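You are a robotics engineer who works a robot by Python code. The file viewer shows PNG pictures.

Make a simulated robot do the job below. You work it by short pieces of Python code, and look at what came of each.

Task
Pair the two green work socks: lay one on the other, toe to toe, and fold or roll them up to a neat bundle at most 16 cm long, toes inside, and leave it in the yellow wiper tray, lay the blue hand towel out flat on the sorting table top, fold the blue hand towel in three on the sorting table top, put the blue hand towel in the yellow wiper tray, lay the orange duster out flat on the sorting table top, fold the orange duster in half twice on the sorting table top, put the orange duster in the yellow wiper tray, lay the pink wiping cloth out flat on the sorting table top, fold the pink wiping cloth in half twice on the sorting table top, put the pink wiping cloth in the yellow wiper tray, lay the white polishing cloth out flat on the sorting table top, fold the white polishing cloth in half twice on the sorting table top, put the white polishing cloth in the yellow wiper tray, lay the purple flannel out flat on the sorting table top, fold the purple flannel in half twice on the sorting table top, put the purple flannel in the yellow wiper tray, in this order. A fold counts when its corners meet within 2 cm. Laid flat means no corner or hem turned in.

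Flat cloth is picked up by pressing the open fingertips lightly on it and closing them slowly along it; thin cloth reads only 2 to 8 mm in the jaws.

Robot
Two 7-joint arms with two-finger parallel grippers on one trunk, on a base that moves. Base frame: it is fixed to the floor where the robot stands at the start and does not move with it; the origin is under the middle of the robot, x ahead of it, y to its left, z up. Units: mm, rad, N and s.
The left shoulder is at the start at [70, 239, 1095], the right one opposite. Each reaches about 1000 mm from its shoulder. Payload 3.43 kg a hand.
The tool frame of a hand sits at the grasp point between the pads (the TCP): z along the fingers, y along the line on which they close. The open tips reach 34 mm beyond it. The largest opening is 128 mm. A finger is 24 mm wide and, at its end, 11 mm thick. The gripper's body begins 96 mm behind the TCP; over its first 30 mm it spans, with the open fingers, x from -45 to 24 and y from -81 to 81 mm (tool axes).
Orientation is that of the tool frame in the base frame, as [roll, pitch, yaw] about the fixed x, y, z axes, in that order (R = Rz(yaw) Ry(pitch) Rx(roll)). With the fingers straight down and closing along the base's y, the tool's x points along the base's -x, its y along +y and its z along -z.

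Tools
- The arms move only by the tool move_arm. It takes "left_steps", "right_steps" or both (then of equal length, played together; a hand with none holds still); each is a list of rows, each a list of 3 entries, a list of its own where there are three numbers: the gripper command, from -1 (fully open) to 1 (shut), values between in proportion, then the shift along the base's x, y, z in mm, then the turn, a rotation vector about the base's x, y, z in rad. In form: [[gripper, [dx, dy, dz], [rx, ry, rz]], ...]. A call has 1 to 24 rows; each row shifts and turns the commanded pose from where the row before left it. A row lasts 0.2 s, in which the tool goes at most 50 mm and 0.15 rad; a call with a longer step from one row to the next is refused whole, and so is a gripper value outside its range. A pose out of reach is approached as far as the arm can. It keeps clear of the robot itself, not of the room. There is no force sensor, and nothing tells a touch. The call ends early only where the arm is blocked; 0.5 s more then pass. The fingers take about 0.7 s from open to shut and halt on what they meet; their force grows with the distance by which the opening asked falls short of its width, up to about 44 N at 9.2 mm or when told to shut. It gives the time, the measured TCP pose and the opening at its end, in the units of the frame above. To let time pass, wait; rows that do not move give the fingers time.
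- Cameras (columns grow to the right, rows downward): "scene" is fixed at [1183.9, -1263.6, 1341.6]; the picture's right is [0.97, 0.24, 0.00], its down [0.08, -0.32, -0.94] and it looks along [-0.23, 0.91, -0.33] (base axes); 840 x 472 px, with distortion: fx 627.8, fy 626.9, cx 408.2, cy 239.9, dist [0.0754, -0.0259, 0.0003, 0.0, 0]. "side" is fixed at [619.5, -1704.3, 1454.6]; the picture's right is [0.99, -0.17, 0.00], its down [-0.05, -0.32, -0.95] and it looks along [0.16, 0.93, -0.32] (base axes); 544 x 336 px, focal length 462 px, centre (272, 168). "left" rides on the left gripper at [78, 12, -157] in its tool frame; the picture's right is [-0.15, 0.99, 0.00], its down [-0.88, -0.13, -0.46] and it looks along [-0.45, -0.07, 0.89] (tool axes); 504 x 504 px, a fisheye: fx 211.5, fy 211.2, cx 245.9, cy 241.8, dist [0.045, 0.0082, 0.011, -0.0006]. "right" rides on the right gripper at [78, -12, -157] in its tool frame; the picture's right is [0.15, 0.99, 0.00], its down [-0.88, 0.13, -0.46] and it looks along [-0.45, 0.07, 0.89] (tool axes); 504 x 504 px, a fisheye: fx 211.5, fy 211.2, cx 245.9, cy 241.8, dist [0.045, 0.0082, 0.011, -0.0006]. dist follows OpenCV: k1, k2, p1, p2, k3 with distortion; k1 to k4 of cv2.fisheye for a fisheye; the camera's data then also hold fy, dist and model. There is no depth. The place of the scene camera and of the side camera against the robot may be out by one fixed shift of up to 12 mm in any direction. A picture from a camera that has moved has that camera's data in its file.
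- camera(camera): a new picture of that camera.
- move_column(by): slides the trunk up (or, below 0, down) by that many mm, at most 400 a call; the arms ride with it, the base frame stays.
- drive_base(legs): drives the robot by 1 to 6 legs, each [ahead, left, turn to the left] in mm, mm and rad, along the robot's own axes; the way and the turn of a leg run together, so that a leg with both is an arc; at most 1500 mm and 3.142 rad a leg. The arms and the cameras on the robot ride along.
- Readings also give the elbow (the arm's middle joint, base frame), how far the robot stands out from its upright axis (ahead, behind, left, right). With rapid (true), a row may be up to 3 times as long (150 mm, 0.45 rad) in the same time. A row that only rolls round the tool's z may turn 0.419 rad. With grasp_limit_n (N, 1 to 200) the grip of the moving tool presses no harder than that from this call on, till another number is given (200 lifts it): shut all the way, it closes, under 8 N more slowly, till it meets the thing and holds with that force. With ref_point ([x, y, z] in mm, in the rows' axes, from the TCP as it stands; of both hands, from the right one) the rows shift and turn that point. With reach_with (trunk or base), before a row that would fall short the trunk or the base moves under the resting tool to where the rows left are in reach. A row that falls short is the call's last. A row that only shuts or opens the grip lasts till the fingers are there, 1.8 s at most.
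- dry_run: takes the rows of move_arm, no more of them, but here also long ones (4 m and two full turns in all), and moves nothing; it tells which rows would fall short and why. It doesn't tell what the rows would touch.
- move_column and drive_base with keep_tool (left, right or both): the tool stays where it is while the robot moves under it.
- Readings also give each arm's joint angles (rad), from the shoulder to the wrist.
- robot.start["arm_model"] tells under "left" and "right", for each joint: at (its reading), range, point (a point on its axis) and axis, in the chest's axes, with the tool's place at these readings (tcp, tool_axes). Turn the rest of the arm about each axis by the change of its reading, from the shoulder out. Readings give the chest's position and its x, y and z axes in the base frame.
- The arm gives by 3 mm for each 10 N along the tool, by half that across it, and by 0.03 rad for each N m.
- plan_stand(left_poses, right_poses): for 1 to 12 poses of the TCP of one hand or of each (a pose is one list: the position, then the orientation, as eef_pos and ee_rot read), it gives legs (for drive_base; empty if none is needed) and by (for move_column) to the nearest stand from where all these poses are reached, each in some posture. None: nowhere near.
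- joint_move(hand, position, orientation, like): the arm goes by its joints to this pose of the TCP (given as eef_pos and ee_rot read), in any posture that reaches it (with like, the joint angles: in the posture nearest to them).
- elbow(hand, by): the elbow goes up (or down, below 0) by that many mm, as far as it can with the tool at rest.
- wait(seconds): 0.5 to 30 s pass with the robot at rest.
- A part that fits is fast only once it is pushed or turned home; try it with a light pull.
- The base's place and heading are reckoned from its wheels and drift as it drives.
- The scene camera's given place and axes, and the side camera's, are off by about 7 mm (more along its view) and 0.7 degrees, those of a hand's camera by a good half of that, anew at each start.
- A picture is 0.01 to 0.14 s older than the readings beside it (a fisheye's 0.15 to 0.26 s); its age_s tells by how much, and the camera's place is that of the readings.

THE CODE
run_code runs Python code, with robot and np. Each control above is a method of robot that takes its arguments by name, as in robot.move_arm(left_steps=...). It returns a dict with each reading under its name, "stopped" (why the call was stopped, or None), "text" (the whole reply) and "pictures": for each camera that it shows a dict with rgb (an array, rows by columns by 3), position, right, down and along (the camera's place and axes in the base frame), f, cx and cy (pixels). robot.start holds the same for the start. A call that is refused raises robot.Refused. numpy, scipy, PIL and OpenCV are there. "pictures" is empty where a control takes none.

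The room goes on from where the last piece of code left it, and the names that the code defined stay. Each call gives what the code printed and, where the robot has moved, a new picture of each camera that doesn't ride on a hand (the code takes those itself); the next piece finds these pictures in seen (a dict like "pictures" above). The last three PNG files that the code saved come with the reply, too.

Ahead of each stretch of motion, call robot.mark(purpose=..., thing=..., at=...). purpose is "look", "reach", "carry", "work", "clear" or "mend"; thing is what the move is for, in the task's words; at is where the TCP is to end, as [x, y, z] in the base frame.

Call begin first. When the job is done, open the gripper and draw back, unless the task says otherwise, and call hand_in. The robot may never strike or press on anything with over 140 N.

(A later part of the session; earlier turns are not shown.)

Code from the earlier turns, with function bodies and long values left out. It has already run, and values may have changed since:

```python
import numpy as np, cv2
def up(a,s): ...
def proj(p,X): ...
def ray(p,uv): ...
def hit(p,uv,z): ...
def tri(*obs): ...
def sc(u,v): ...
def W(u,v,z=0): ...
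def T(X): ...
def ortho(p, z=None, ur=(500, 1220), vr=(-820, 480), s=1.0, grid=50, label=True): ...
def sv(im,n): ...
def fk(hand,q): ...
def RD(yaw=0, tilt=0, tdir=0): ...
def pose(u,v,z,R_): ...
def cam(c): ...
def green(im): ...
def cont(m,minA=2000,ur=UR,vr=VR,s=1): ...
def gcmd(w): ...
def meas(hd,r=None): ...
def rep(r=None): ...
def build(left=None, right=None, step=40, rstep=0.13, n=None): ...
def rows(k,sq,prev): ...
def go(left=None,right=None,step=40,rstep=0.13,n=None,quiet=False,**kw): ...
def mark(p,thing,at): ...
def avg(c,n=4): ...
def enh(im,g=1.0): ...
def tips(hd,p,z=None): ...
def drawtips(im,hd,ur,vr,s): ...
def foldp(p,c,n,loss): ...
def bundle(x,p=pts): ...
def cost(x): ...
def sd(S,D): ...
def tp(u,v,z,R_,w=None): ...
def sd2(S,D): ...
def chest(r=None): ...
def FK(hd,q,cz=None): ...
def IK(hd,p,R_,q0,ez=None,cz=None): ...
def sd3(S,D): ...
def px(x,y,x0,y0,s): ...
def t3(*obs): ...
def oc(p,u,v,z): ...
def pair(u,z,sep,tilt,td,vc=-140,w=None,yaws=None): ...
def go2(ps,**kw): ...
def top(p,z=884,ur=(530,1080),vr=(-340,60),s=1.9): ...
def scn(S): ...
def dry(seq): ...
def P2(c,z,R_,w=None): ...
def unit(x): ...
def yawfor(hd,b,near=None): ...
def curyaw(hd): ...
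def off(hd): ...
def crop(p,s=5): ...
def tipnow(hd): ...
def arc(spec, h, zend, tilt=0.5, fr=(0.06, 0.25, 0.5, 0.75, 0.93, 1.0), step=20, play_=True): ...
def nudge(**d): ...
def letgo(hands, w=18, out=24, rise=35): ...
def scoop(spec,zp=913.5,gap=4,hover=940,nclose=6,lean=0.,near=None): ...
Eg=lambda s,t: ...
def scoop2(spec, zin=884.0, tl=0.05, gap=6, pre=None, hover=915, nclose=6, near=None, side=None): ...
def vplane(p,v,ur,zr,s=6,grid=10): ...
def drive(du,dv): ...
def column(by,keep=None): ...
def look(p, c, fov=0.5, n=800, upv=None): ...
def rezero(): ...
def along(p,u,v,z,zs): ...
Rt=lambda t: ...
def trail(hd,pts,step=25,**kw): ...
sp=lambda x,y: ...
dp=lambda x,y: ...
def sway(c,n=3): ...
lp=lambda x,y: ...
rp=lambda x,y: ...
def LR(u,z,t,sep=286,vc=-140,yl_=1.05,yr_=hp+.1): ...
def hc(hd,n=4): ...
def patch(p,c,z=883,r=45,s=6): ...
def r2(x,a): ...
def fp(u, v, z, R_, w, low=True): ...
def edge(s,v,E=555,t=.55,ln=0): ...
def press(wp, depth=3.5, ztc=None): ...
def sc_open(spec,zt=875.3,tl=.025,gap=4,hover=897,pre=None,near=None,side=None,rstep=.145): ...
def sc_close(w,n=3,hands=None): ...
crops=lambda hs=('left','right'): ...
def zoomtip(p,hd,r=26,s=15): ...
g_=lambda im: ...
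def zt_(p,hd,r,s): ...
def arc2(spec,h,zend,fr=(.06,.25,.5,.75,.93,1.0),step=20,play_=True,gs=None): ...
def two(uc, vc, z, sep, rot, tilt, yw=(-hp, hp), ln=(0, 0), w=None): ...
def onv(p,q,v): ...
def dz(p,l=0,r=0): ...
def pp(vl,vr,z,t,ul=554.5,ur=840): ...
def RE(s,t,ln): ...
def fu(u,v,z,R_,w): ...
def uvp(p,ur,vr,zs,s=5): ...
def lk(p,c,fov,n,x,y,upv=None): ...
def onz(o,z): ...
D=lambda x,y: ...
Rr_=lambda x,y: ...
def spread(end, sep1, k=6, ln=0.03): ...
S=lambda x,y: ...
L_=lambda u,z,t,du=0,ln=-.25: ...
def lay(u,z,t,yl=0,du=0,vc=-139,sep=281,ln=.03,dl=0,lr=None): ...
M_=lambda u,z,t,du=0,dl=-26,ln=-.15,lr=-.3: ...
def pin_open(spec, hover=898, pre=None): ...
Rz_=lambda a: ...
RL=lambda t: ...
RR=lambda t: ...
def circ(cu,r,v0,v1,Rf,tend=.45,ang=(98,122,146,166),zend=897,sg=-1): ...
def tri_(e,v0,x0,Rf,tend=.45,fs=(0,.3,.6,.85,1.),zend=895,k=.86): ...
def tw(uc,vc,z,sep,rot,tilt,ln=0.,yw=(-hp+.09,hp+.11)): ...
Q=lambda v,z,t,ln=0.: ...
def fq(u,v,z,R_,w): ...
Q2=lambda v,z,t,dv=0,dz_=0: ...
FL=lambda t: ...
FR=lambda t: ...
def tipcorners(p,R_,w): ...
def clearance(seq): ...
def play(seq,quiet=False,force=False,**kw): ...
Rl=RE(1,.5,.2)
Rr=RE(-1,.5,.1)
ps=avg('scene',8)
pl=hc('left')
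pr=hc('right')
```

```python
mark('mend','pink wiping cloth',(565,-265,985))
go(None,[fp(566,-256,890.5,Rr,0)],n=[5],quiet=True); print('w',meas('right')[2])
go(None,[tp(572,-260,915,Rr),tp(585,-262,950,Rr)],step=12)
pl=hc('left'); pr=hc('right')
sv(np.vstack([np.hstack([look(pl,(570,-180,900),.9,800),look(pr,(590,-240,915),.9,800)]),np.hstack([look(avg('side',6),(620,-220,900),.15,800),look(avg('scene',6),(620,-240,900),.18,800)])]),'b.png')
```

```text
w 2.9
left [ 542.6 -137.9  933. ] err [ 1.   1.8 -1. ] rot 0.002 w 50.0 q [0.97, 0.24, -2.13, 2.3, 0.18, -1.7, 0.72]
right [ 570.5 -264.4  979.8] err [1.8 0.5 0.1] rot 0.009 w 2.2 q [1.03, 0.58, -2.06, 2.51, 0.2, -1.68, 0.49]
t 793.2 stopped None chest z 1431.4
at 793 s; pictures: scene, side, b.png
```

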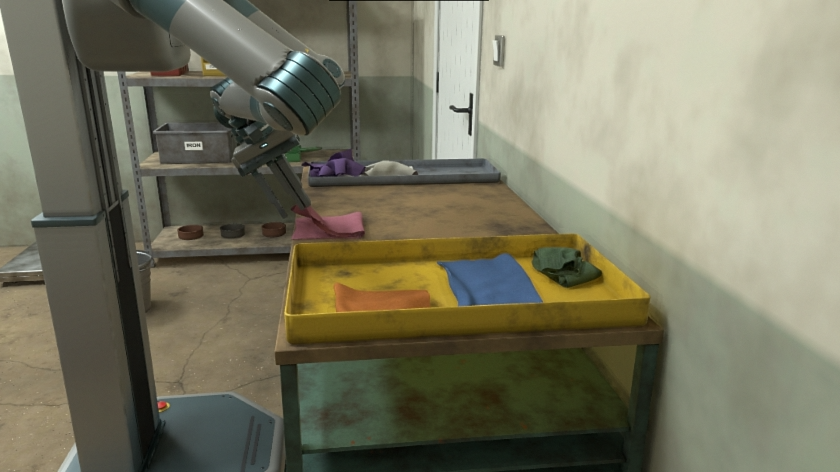

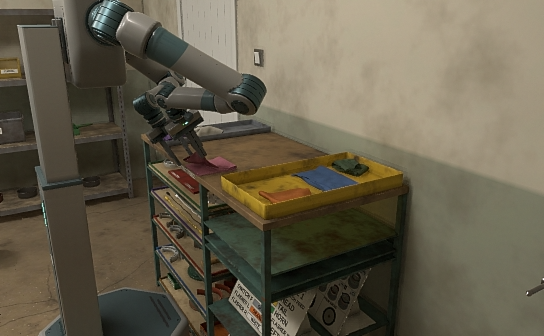

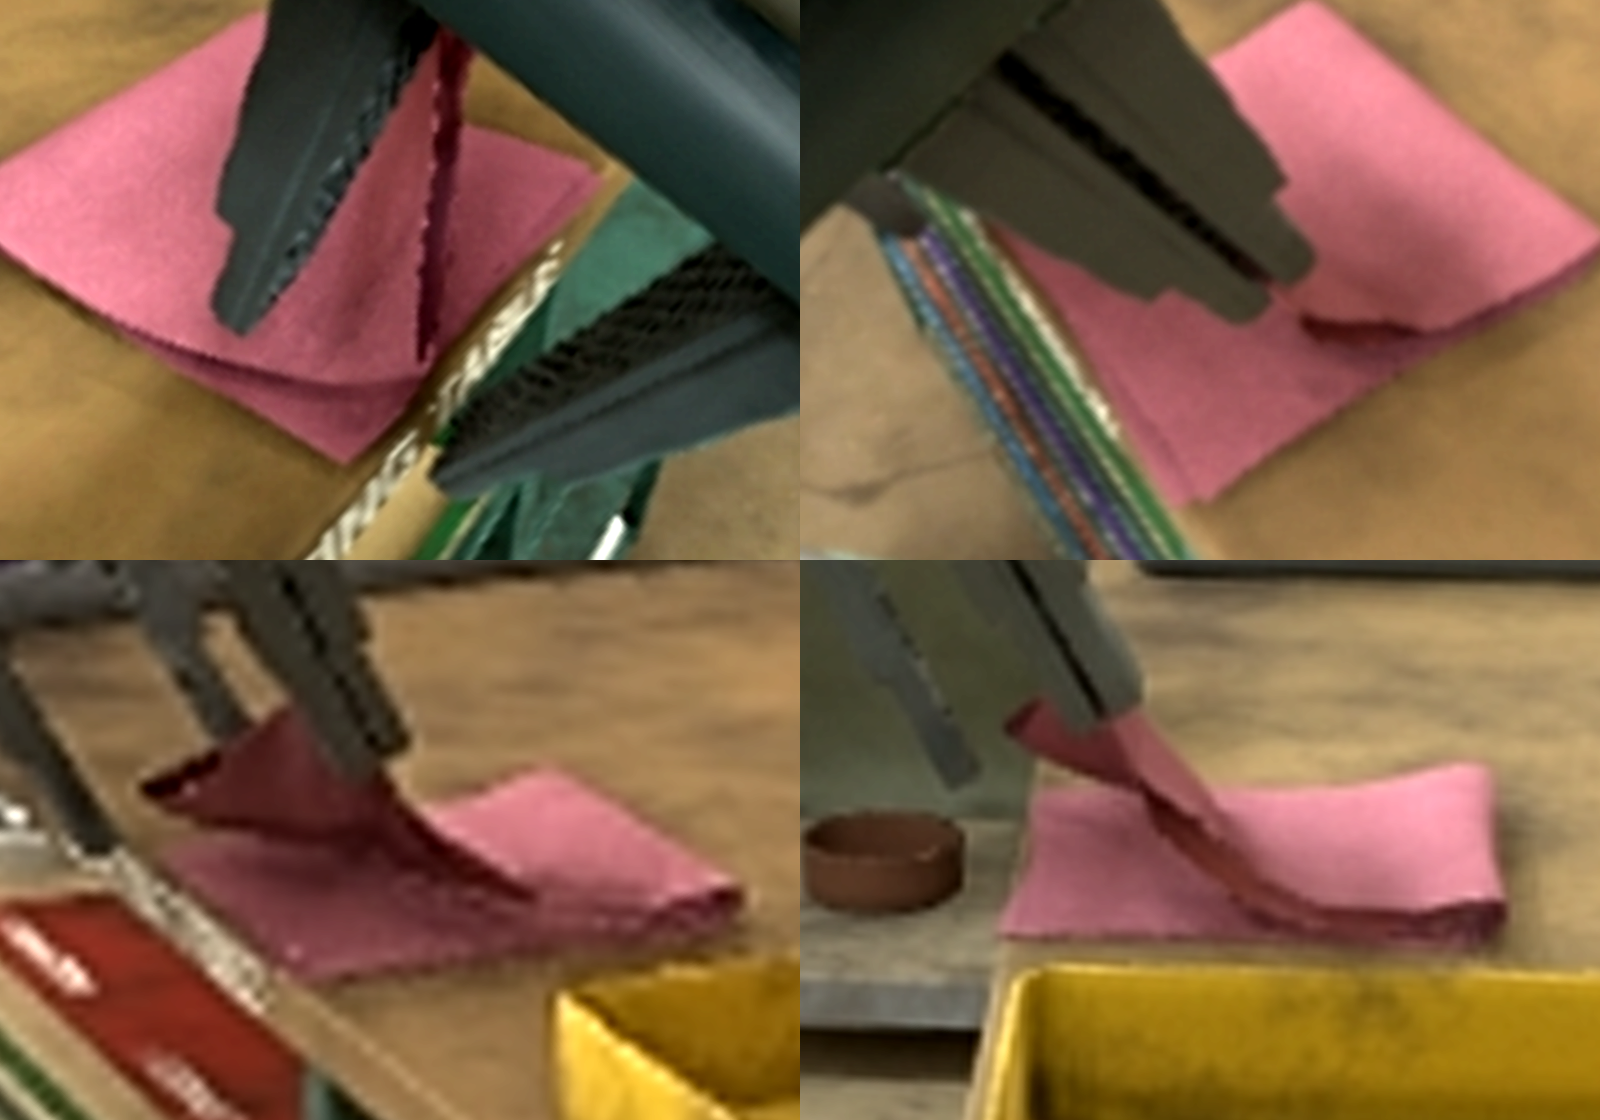

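```python
ps=avg('scene',6); pd=avg('side',6)
oL=lk(pl,(570,-180,900),.9,800,425,372); oS=lk(ps,(620,-240,900),.18,800,207,168); oD=lk(pd,(620,-220,900),.15,800,143,230)
print(t3(oL,oS),t3(oL,oD),[onz(oL,z) for z in (905,915,925,935)])
bL=lk(pl,(570,-180,900),.9,800,345,462)
print('base left',onz(bL,885),t3(bL,lk(ps,(620,-240,900),.18,800,238,235)))
sv(np.hstack([top(pl,884,(500,760),(-320,-90),3.3),top(pr,884,(500,760),(-320,-90),3.3)]),'a.png')
sv(np.hstack([look(pl,(565,-130,915),.45,800),look(pr,(575,-150,920),.45,800)]),'b.png')
```

```text
(array([ 548.3, -149. ,  908.9]), [4.4, 4.4]) (array([ 548.7, -153.2,  905.2]), [3.2, 3.2]) [array([ 545.3, -151.7,  905. ]), array([ 540.8, -143.9,  915. ]), array([ 536.4, -136.2,  925. ]), array([ 532. , -128.5,  935. ])]
base left [ 555.5 -132.7  885. ] (array([ 559.8, -135.1,  881.1]), [2.3, 2.3])
at 793 s; pictures: a.png, b.png
```

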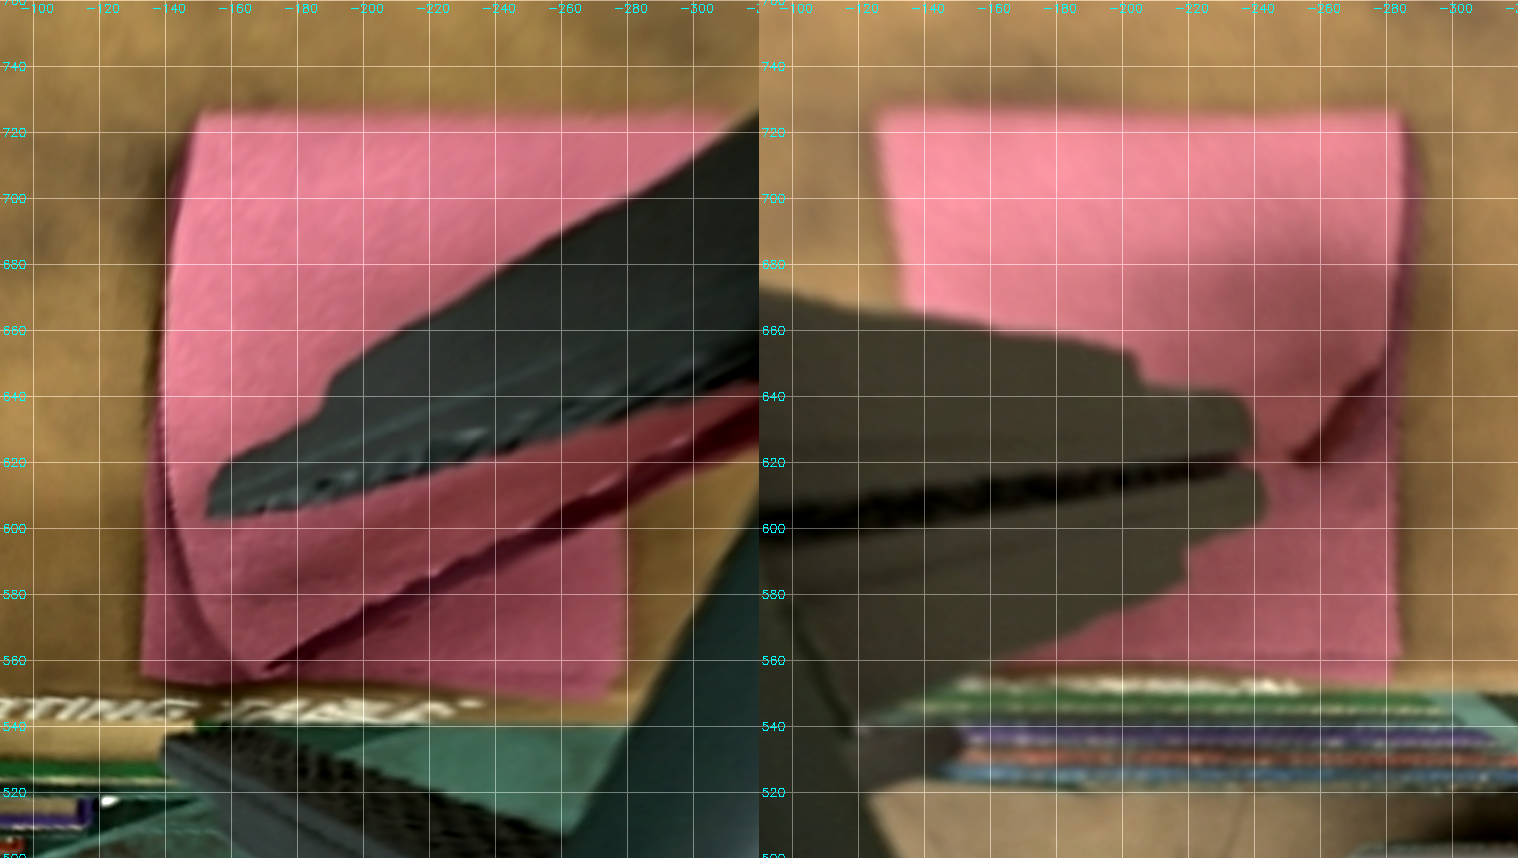

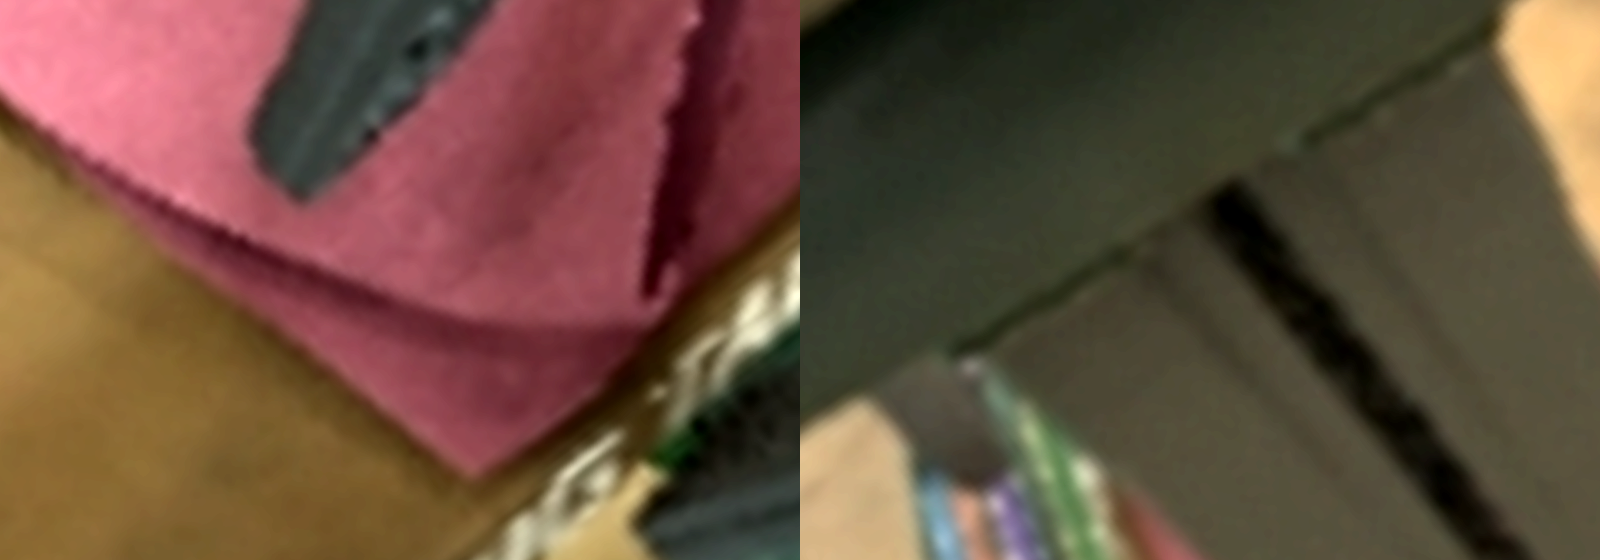

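```python
Rl2=RE(1,.85,.25)
mark('mend','pink wiping cloth',(540,-150,925))
go([fp(545,-155,892,Rl2,42),fp(563,-157,895,Rl2,34)],None,step=[12,7],quiet=True)
a=hc('left',2); s_=avg('scene',4)
go([fp(566,-157,902,Rl2,0)],None,n=[4])
pl=hc('left'); 
sv(np.vstack([np.hstack([look(a,(555,-150,910),.5,800),look(s_,(570,-150,905),.09,800)]),np.hstack([look(pl,(555,-150,910),.5,800),look(avg('scene',4),(570,-150,905),.09,800)])]),'b.png')
```

```text
left [ 540.  -151.5  923.3] err [-0.4 -0.  -0.4] rot 0.005 w 2.0 q [0.66, 0.26, -2.06, 2.18, -0.4, -1.87, 0.52]
right [ 570.3 -264.6  979.6] err [ 1.6  0.4 -0.1] rot 0.008 w 2.2 q [1.03, 0.58, -2.06, 2.51, 0.2, -1.69, 0.49]
t 796.2 stopped None chest z 1429.0
at 796 s; pictures: scene, side, b.png
```

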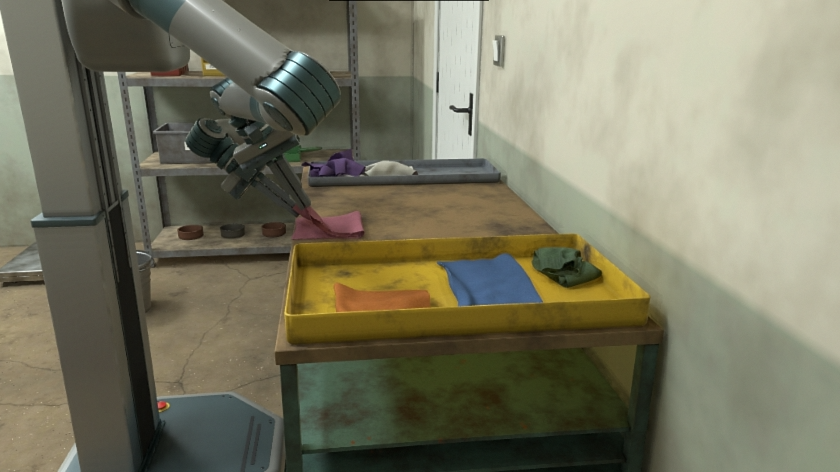

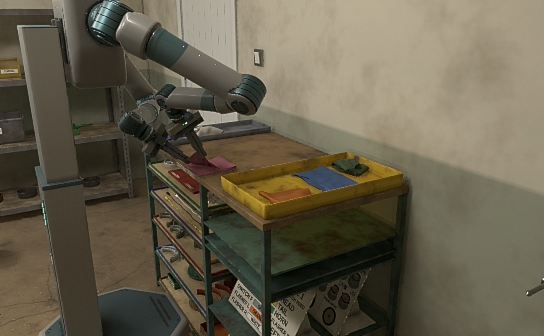

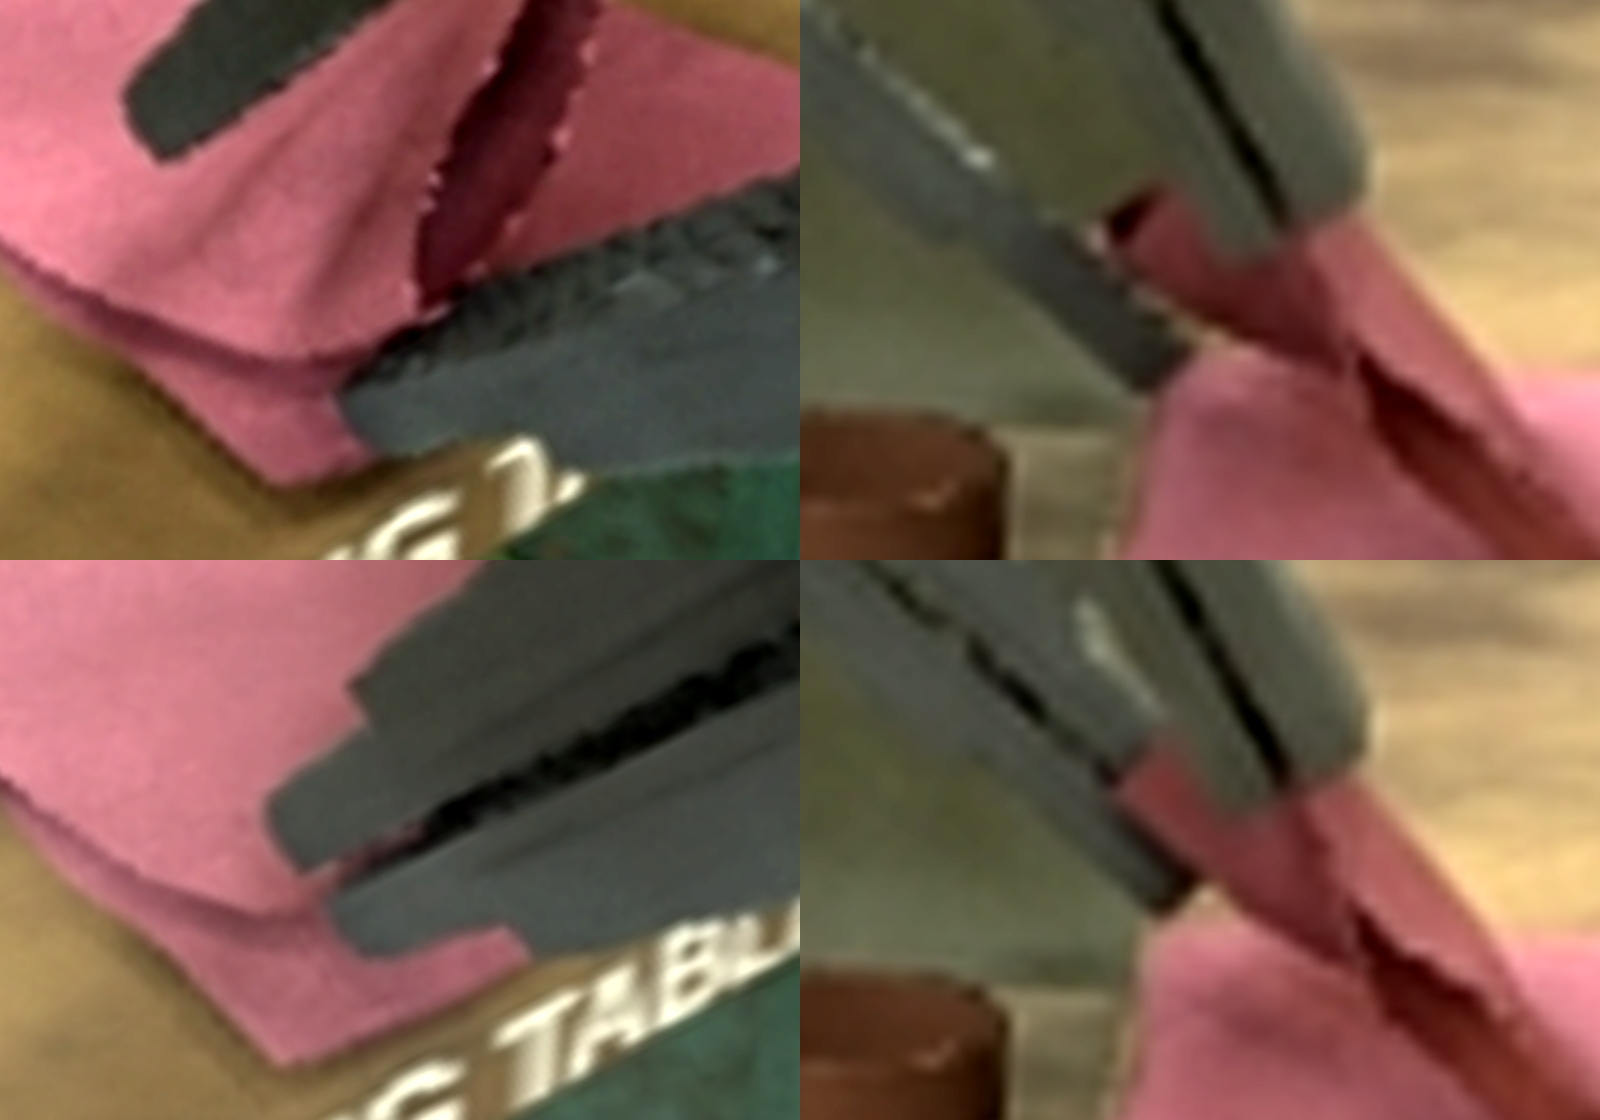

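```python
def PP(u,z,t,vl,vr,du=0,dz=0): return [tp(u+du,vl,z+dz,RE(1,t,.1)),tp(u,vr,z,RE(-1,t,.1))]
mark('work','pink wiping cloth',(745,-213,1045))
go2([[tp(598,-148,955,RE(1,.62,.15)),tp(604,-267,967,RE(-1,.45,.1))],PP(650,1008,.3,-150,-272,-6,-6),PP(712,1034,.05,-152,-274,-6,-6),PP(748,1014,-.08,-152,-274,-6,0)],step=22)
pl=hc('left'); pr=hc('right'); ps=avg('scene',6)
sv(np.vstack([np.hstack([look(pl,(680,-200,920),1.2,800),look(pr,(680,-230,920),1.2,800)]),np.hstack([look(avg('side',6),(660,-220,940),.2,800),look(ps,(660,-240,940),.22,800)])]),'b.png')
```

```text
left [ 745.3 -149.  1047.5] err [ 0.6 -0.4 -0.2] rot 0.009 w 2.0 q [1.06, 0.29, -1.28, 1.75, 1.2, -1.68, -0.21]
right [ 750.9 -275.8 1047.4] err [ 0.2  1.6 -0.3] rot 0.010 w 2.2 q [1.45, 0.62, -1.8, 1.88, 1.48, -1.24, -0.32]
t 799.7 stopped None chest z 1428.9
at 800 s; pictures: scene, side, b.png
```

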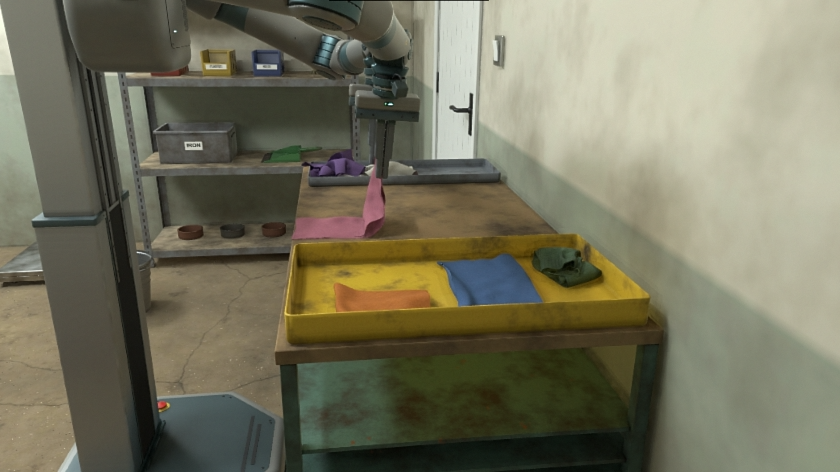

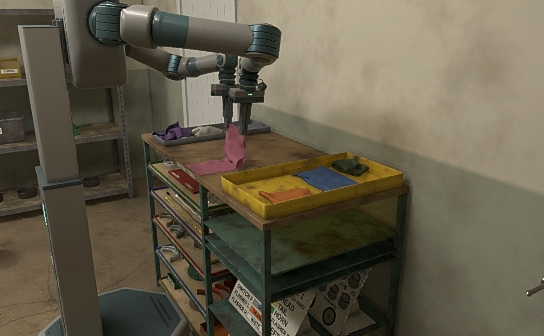

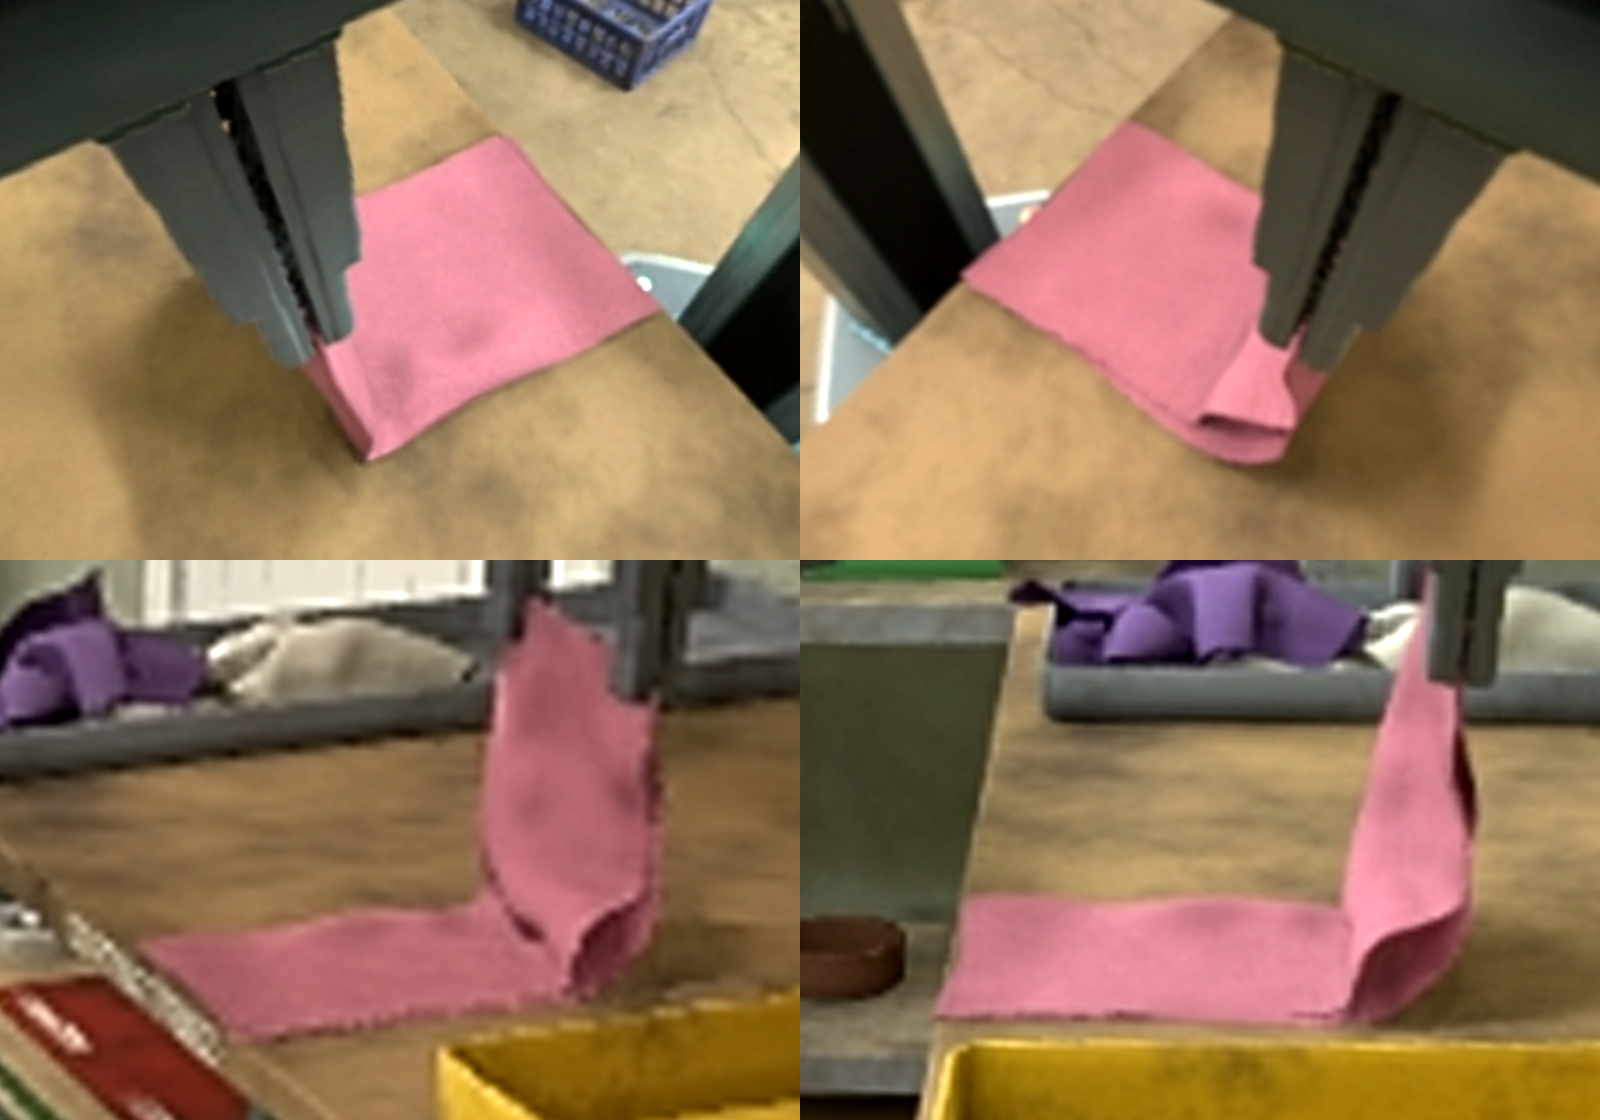

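```python
pl=hc('left',6); pr=hc('right',6)
sv(np.hstack([top(pl,884,(520,790),(-320,-90),3.3),top(pr,884,(520,790),(-320,-90),3.3)]),'a.png')
sv(np.hstack([look(pr,(745,-275,1000),.4,800),look(pl,(742,-148,1010),.4,800)]),'b.png')
```

```text
at 800 s; pictures: a.png, b.png
```

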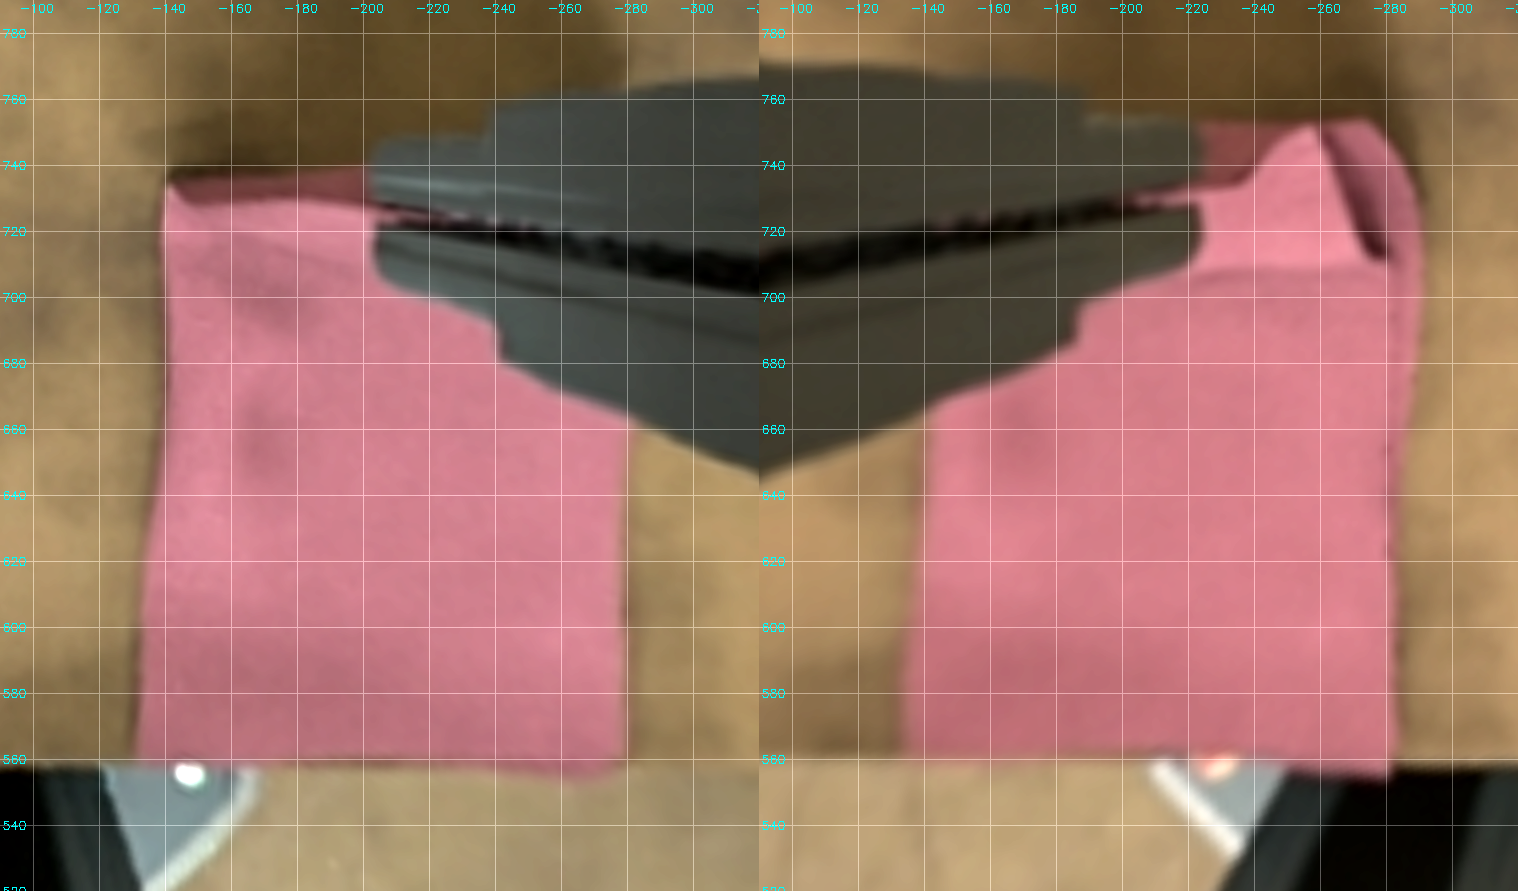

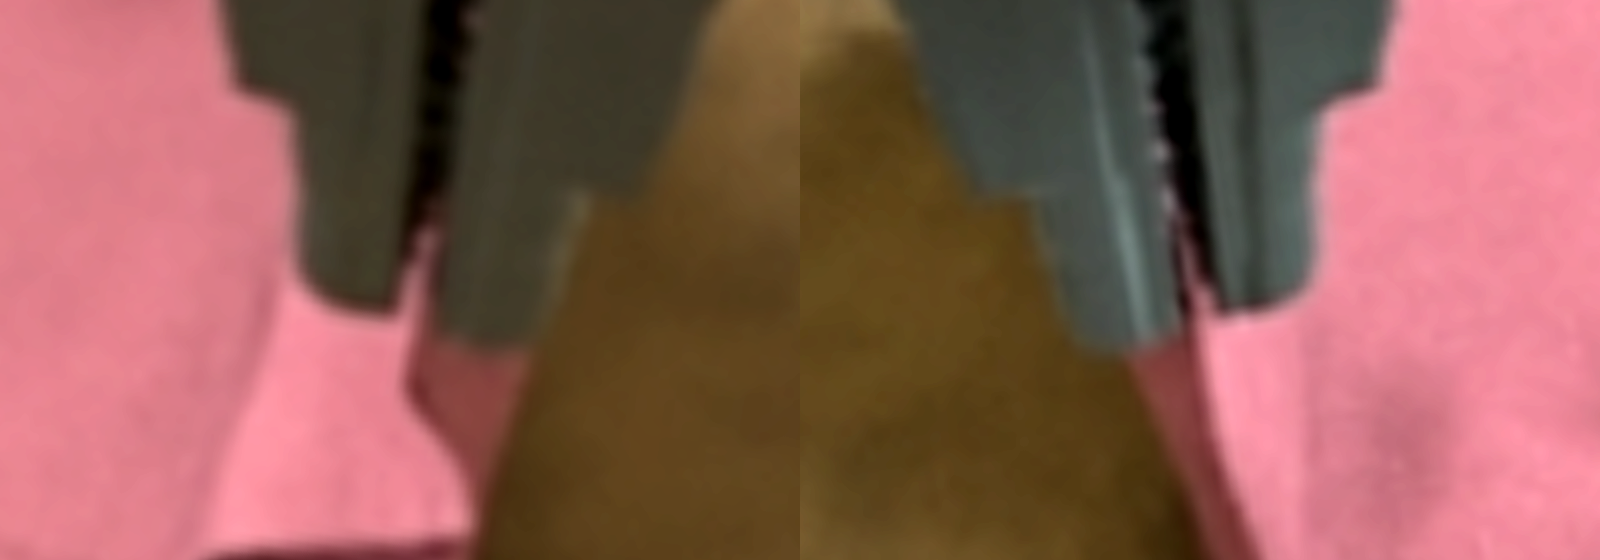

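```python
mark('work','pink wiping cloth',(565,-208,930))
go2([PP(712,1008,.06,-151,-274,0,0),PP(668,974,.2,-149,-273,2,0),PP(622,937,.35,-146,-271,4,0),PP(584,905,.5,-144,-270,6,0)],step=18)
pl=hc('left'); pr=hc('right'); ps=avg('scene',6)
sv(np.hstack([top(pl,884,(510,760),(-320,-90),3.3),top(pr,884,(510,760),(-320,-90),3.3)]),'a.png')
sv(np.vstack([np.hstack([look(pl,(570,-150,890),.6,800),look(pr,(570,-268,890),.6,800)]),np.hstack([look(avg('side',6),(640,-220,900),.15,800),look(ps,(640,-240,900),.18,800)])]),'b.png')
```

```text
left [ 573.4 -142.1  934.4] err [-0.3 -1.1 -0.3] rot 0.008 w 2.0 q [0.73, 0.32, -1.77, 2.23, 0.13, -1.79, 0.28]
right [ 568.1 -271.9  934.2] err [ 0.4  1.1 -0.5] rot 0.008 w 2.2 q [0.96, 0.61, -2.09, 2.41, 0.09, -1.59, 0.48]
t 803.5 stopped None chest z 1429.9
at 804 s; pictures: scene, side, a.png, b.png
```

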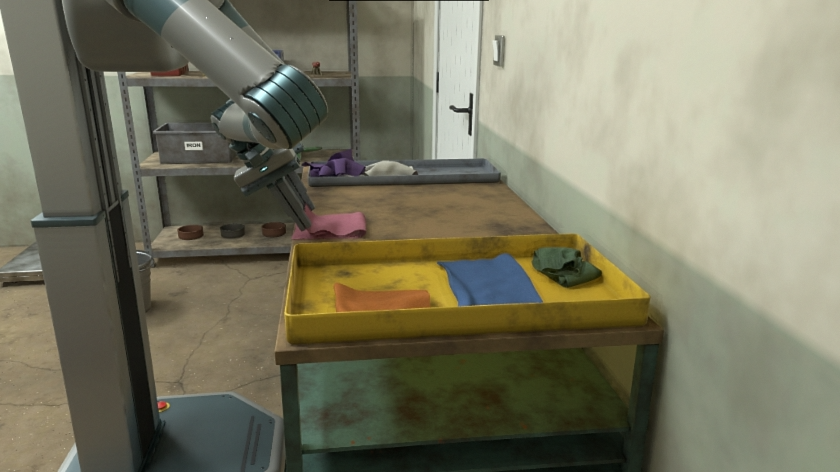

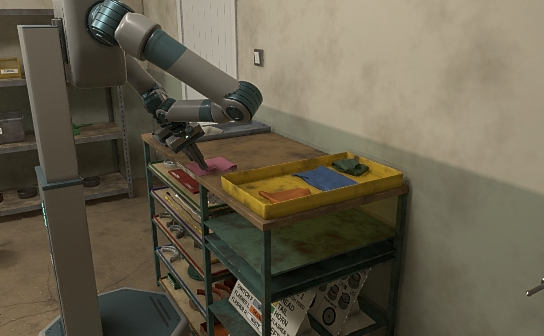

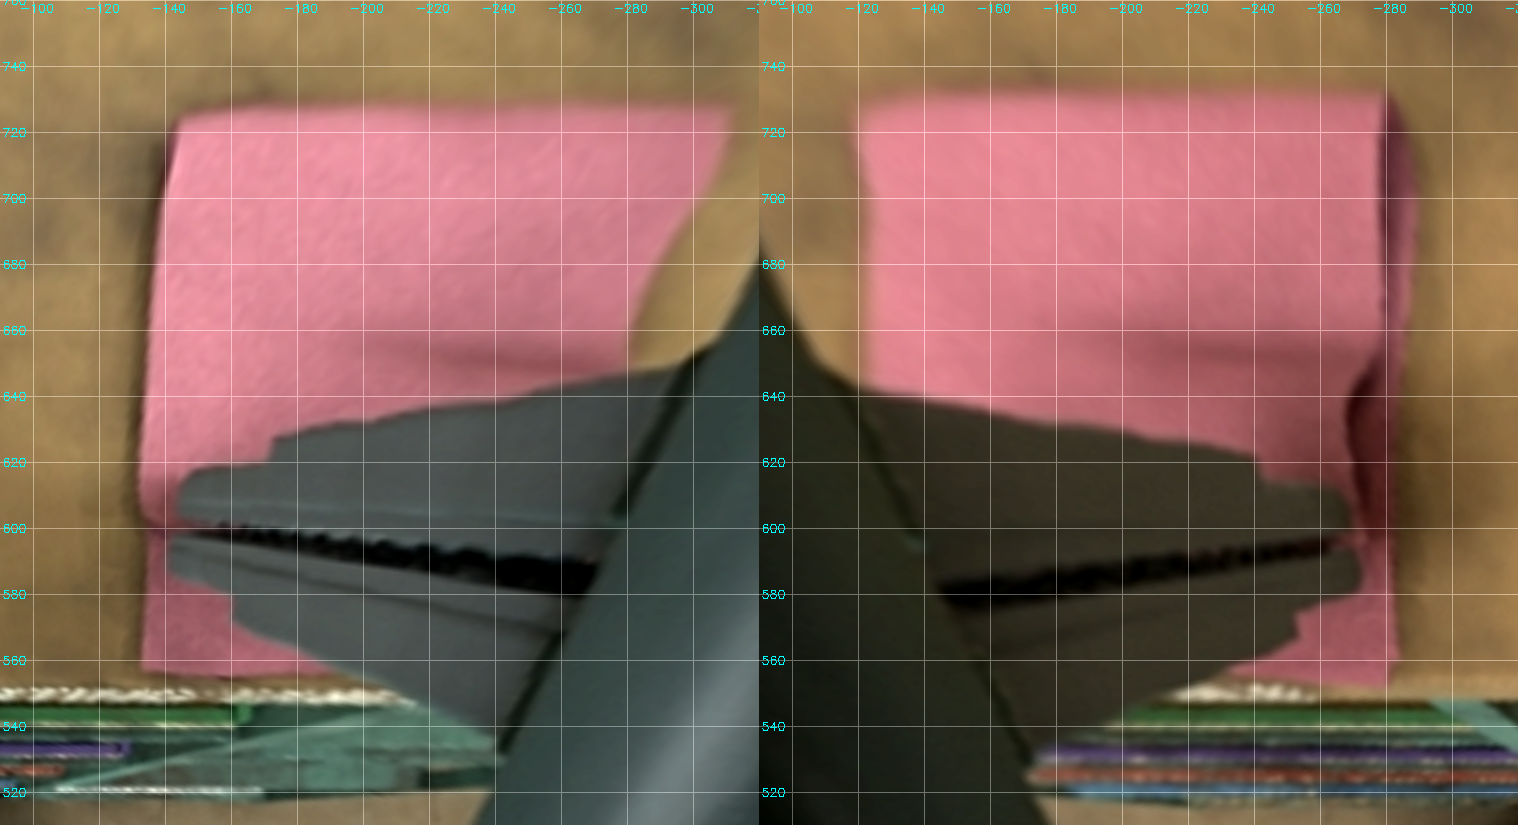

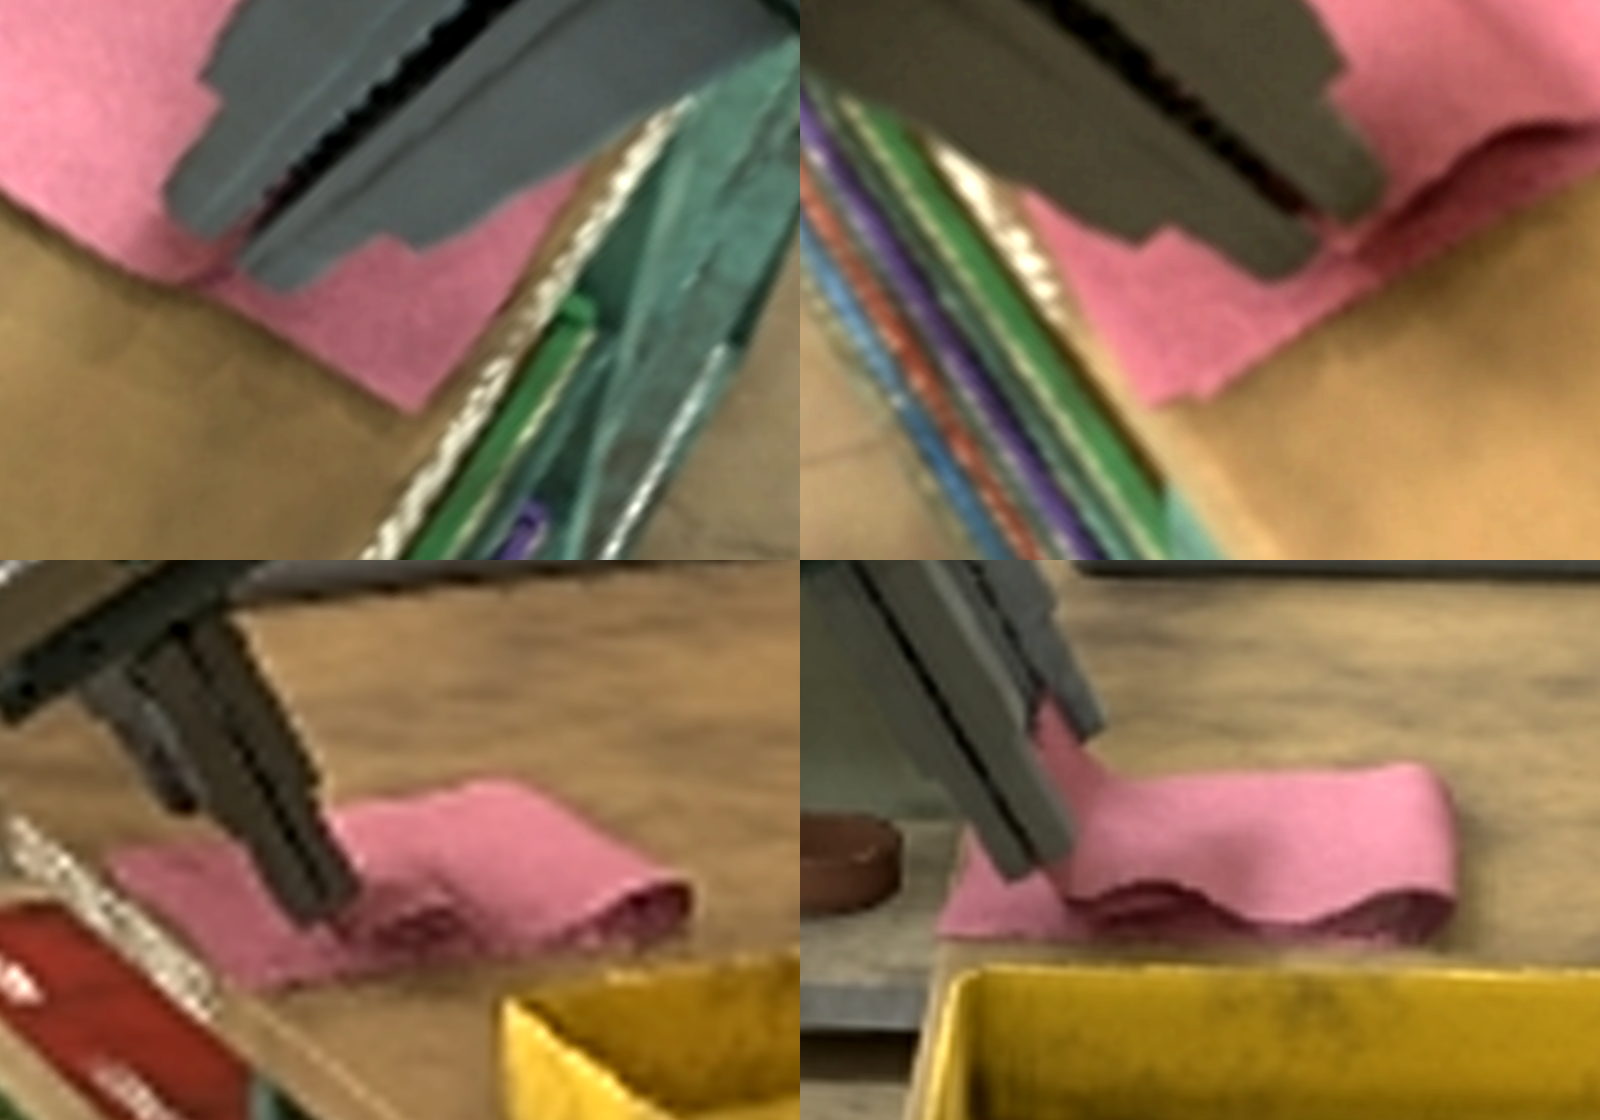

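```python
go2([[tp(580,-145,895,RE(1,.6,.1)),tp(570,-270.5,894,RE(-1,.6,.1))]],step=7)
pl=hc('left'); pr=hc('right'); ps=avg('scene',6)
sv(np.vstack([np.hstack([look(pl,(570,-150,890),.6,800),look(pr,(570,-268,890),.6,800)]),np.hstack([look(pr,(650,-270,890),.9,800),look(ps,(640,-260,895),.16,800)])]),'b.png')
```

```text
left [ 560.5 -142.8  923.1] err [-0.3 -0.6  0.2] rot 0.004 w 2.0 q [0.69, 0.3, -1.85, 2.21, -0.03, -1.83, 0.32]
right [ 551.3 -273.4  921.9] err [ 0.5 -0.1 -0. ] rot 0.008 w 2.3 q [0.88, 0.59, -2.15, 2.39, -0.1, -1.67, 0.51]
t 805.0 stopped None chest z 1429.9
at 805 s; pictures: scene, side, b.png
```

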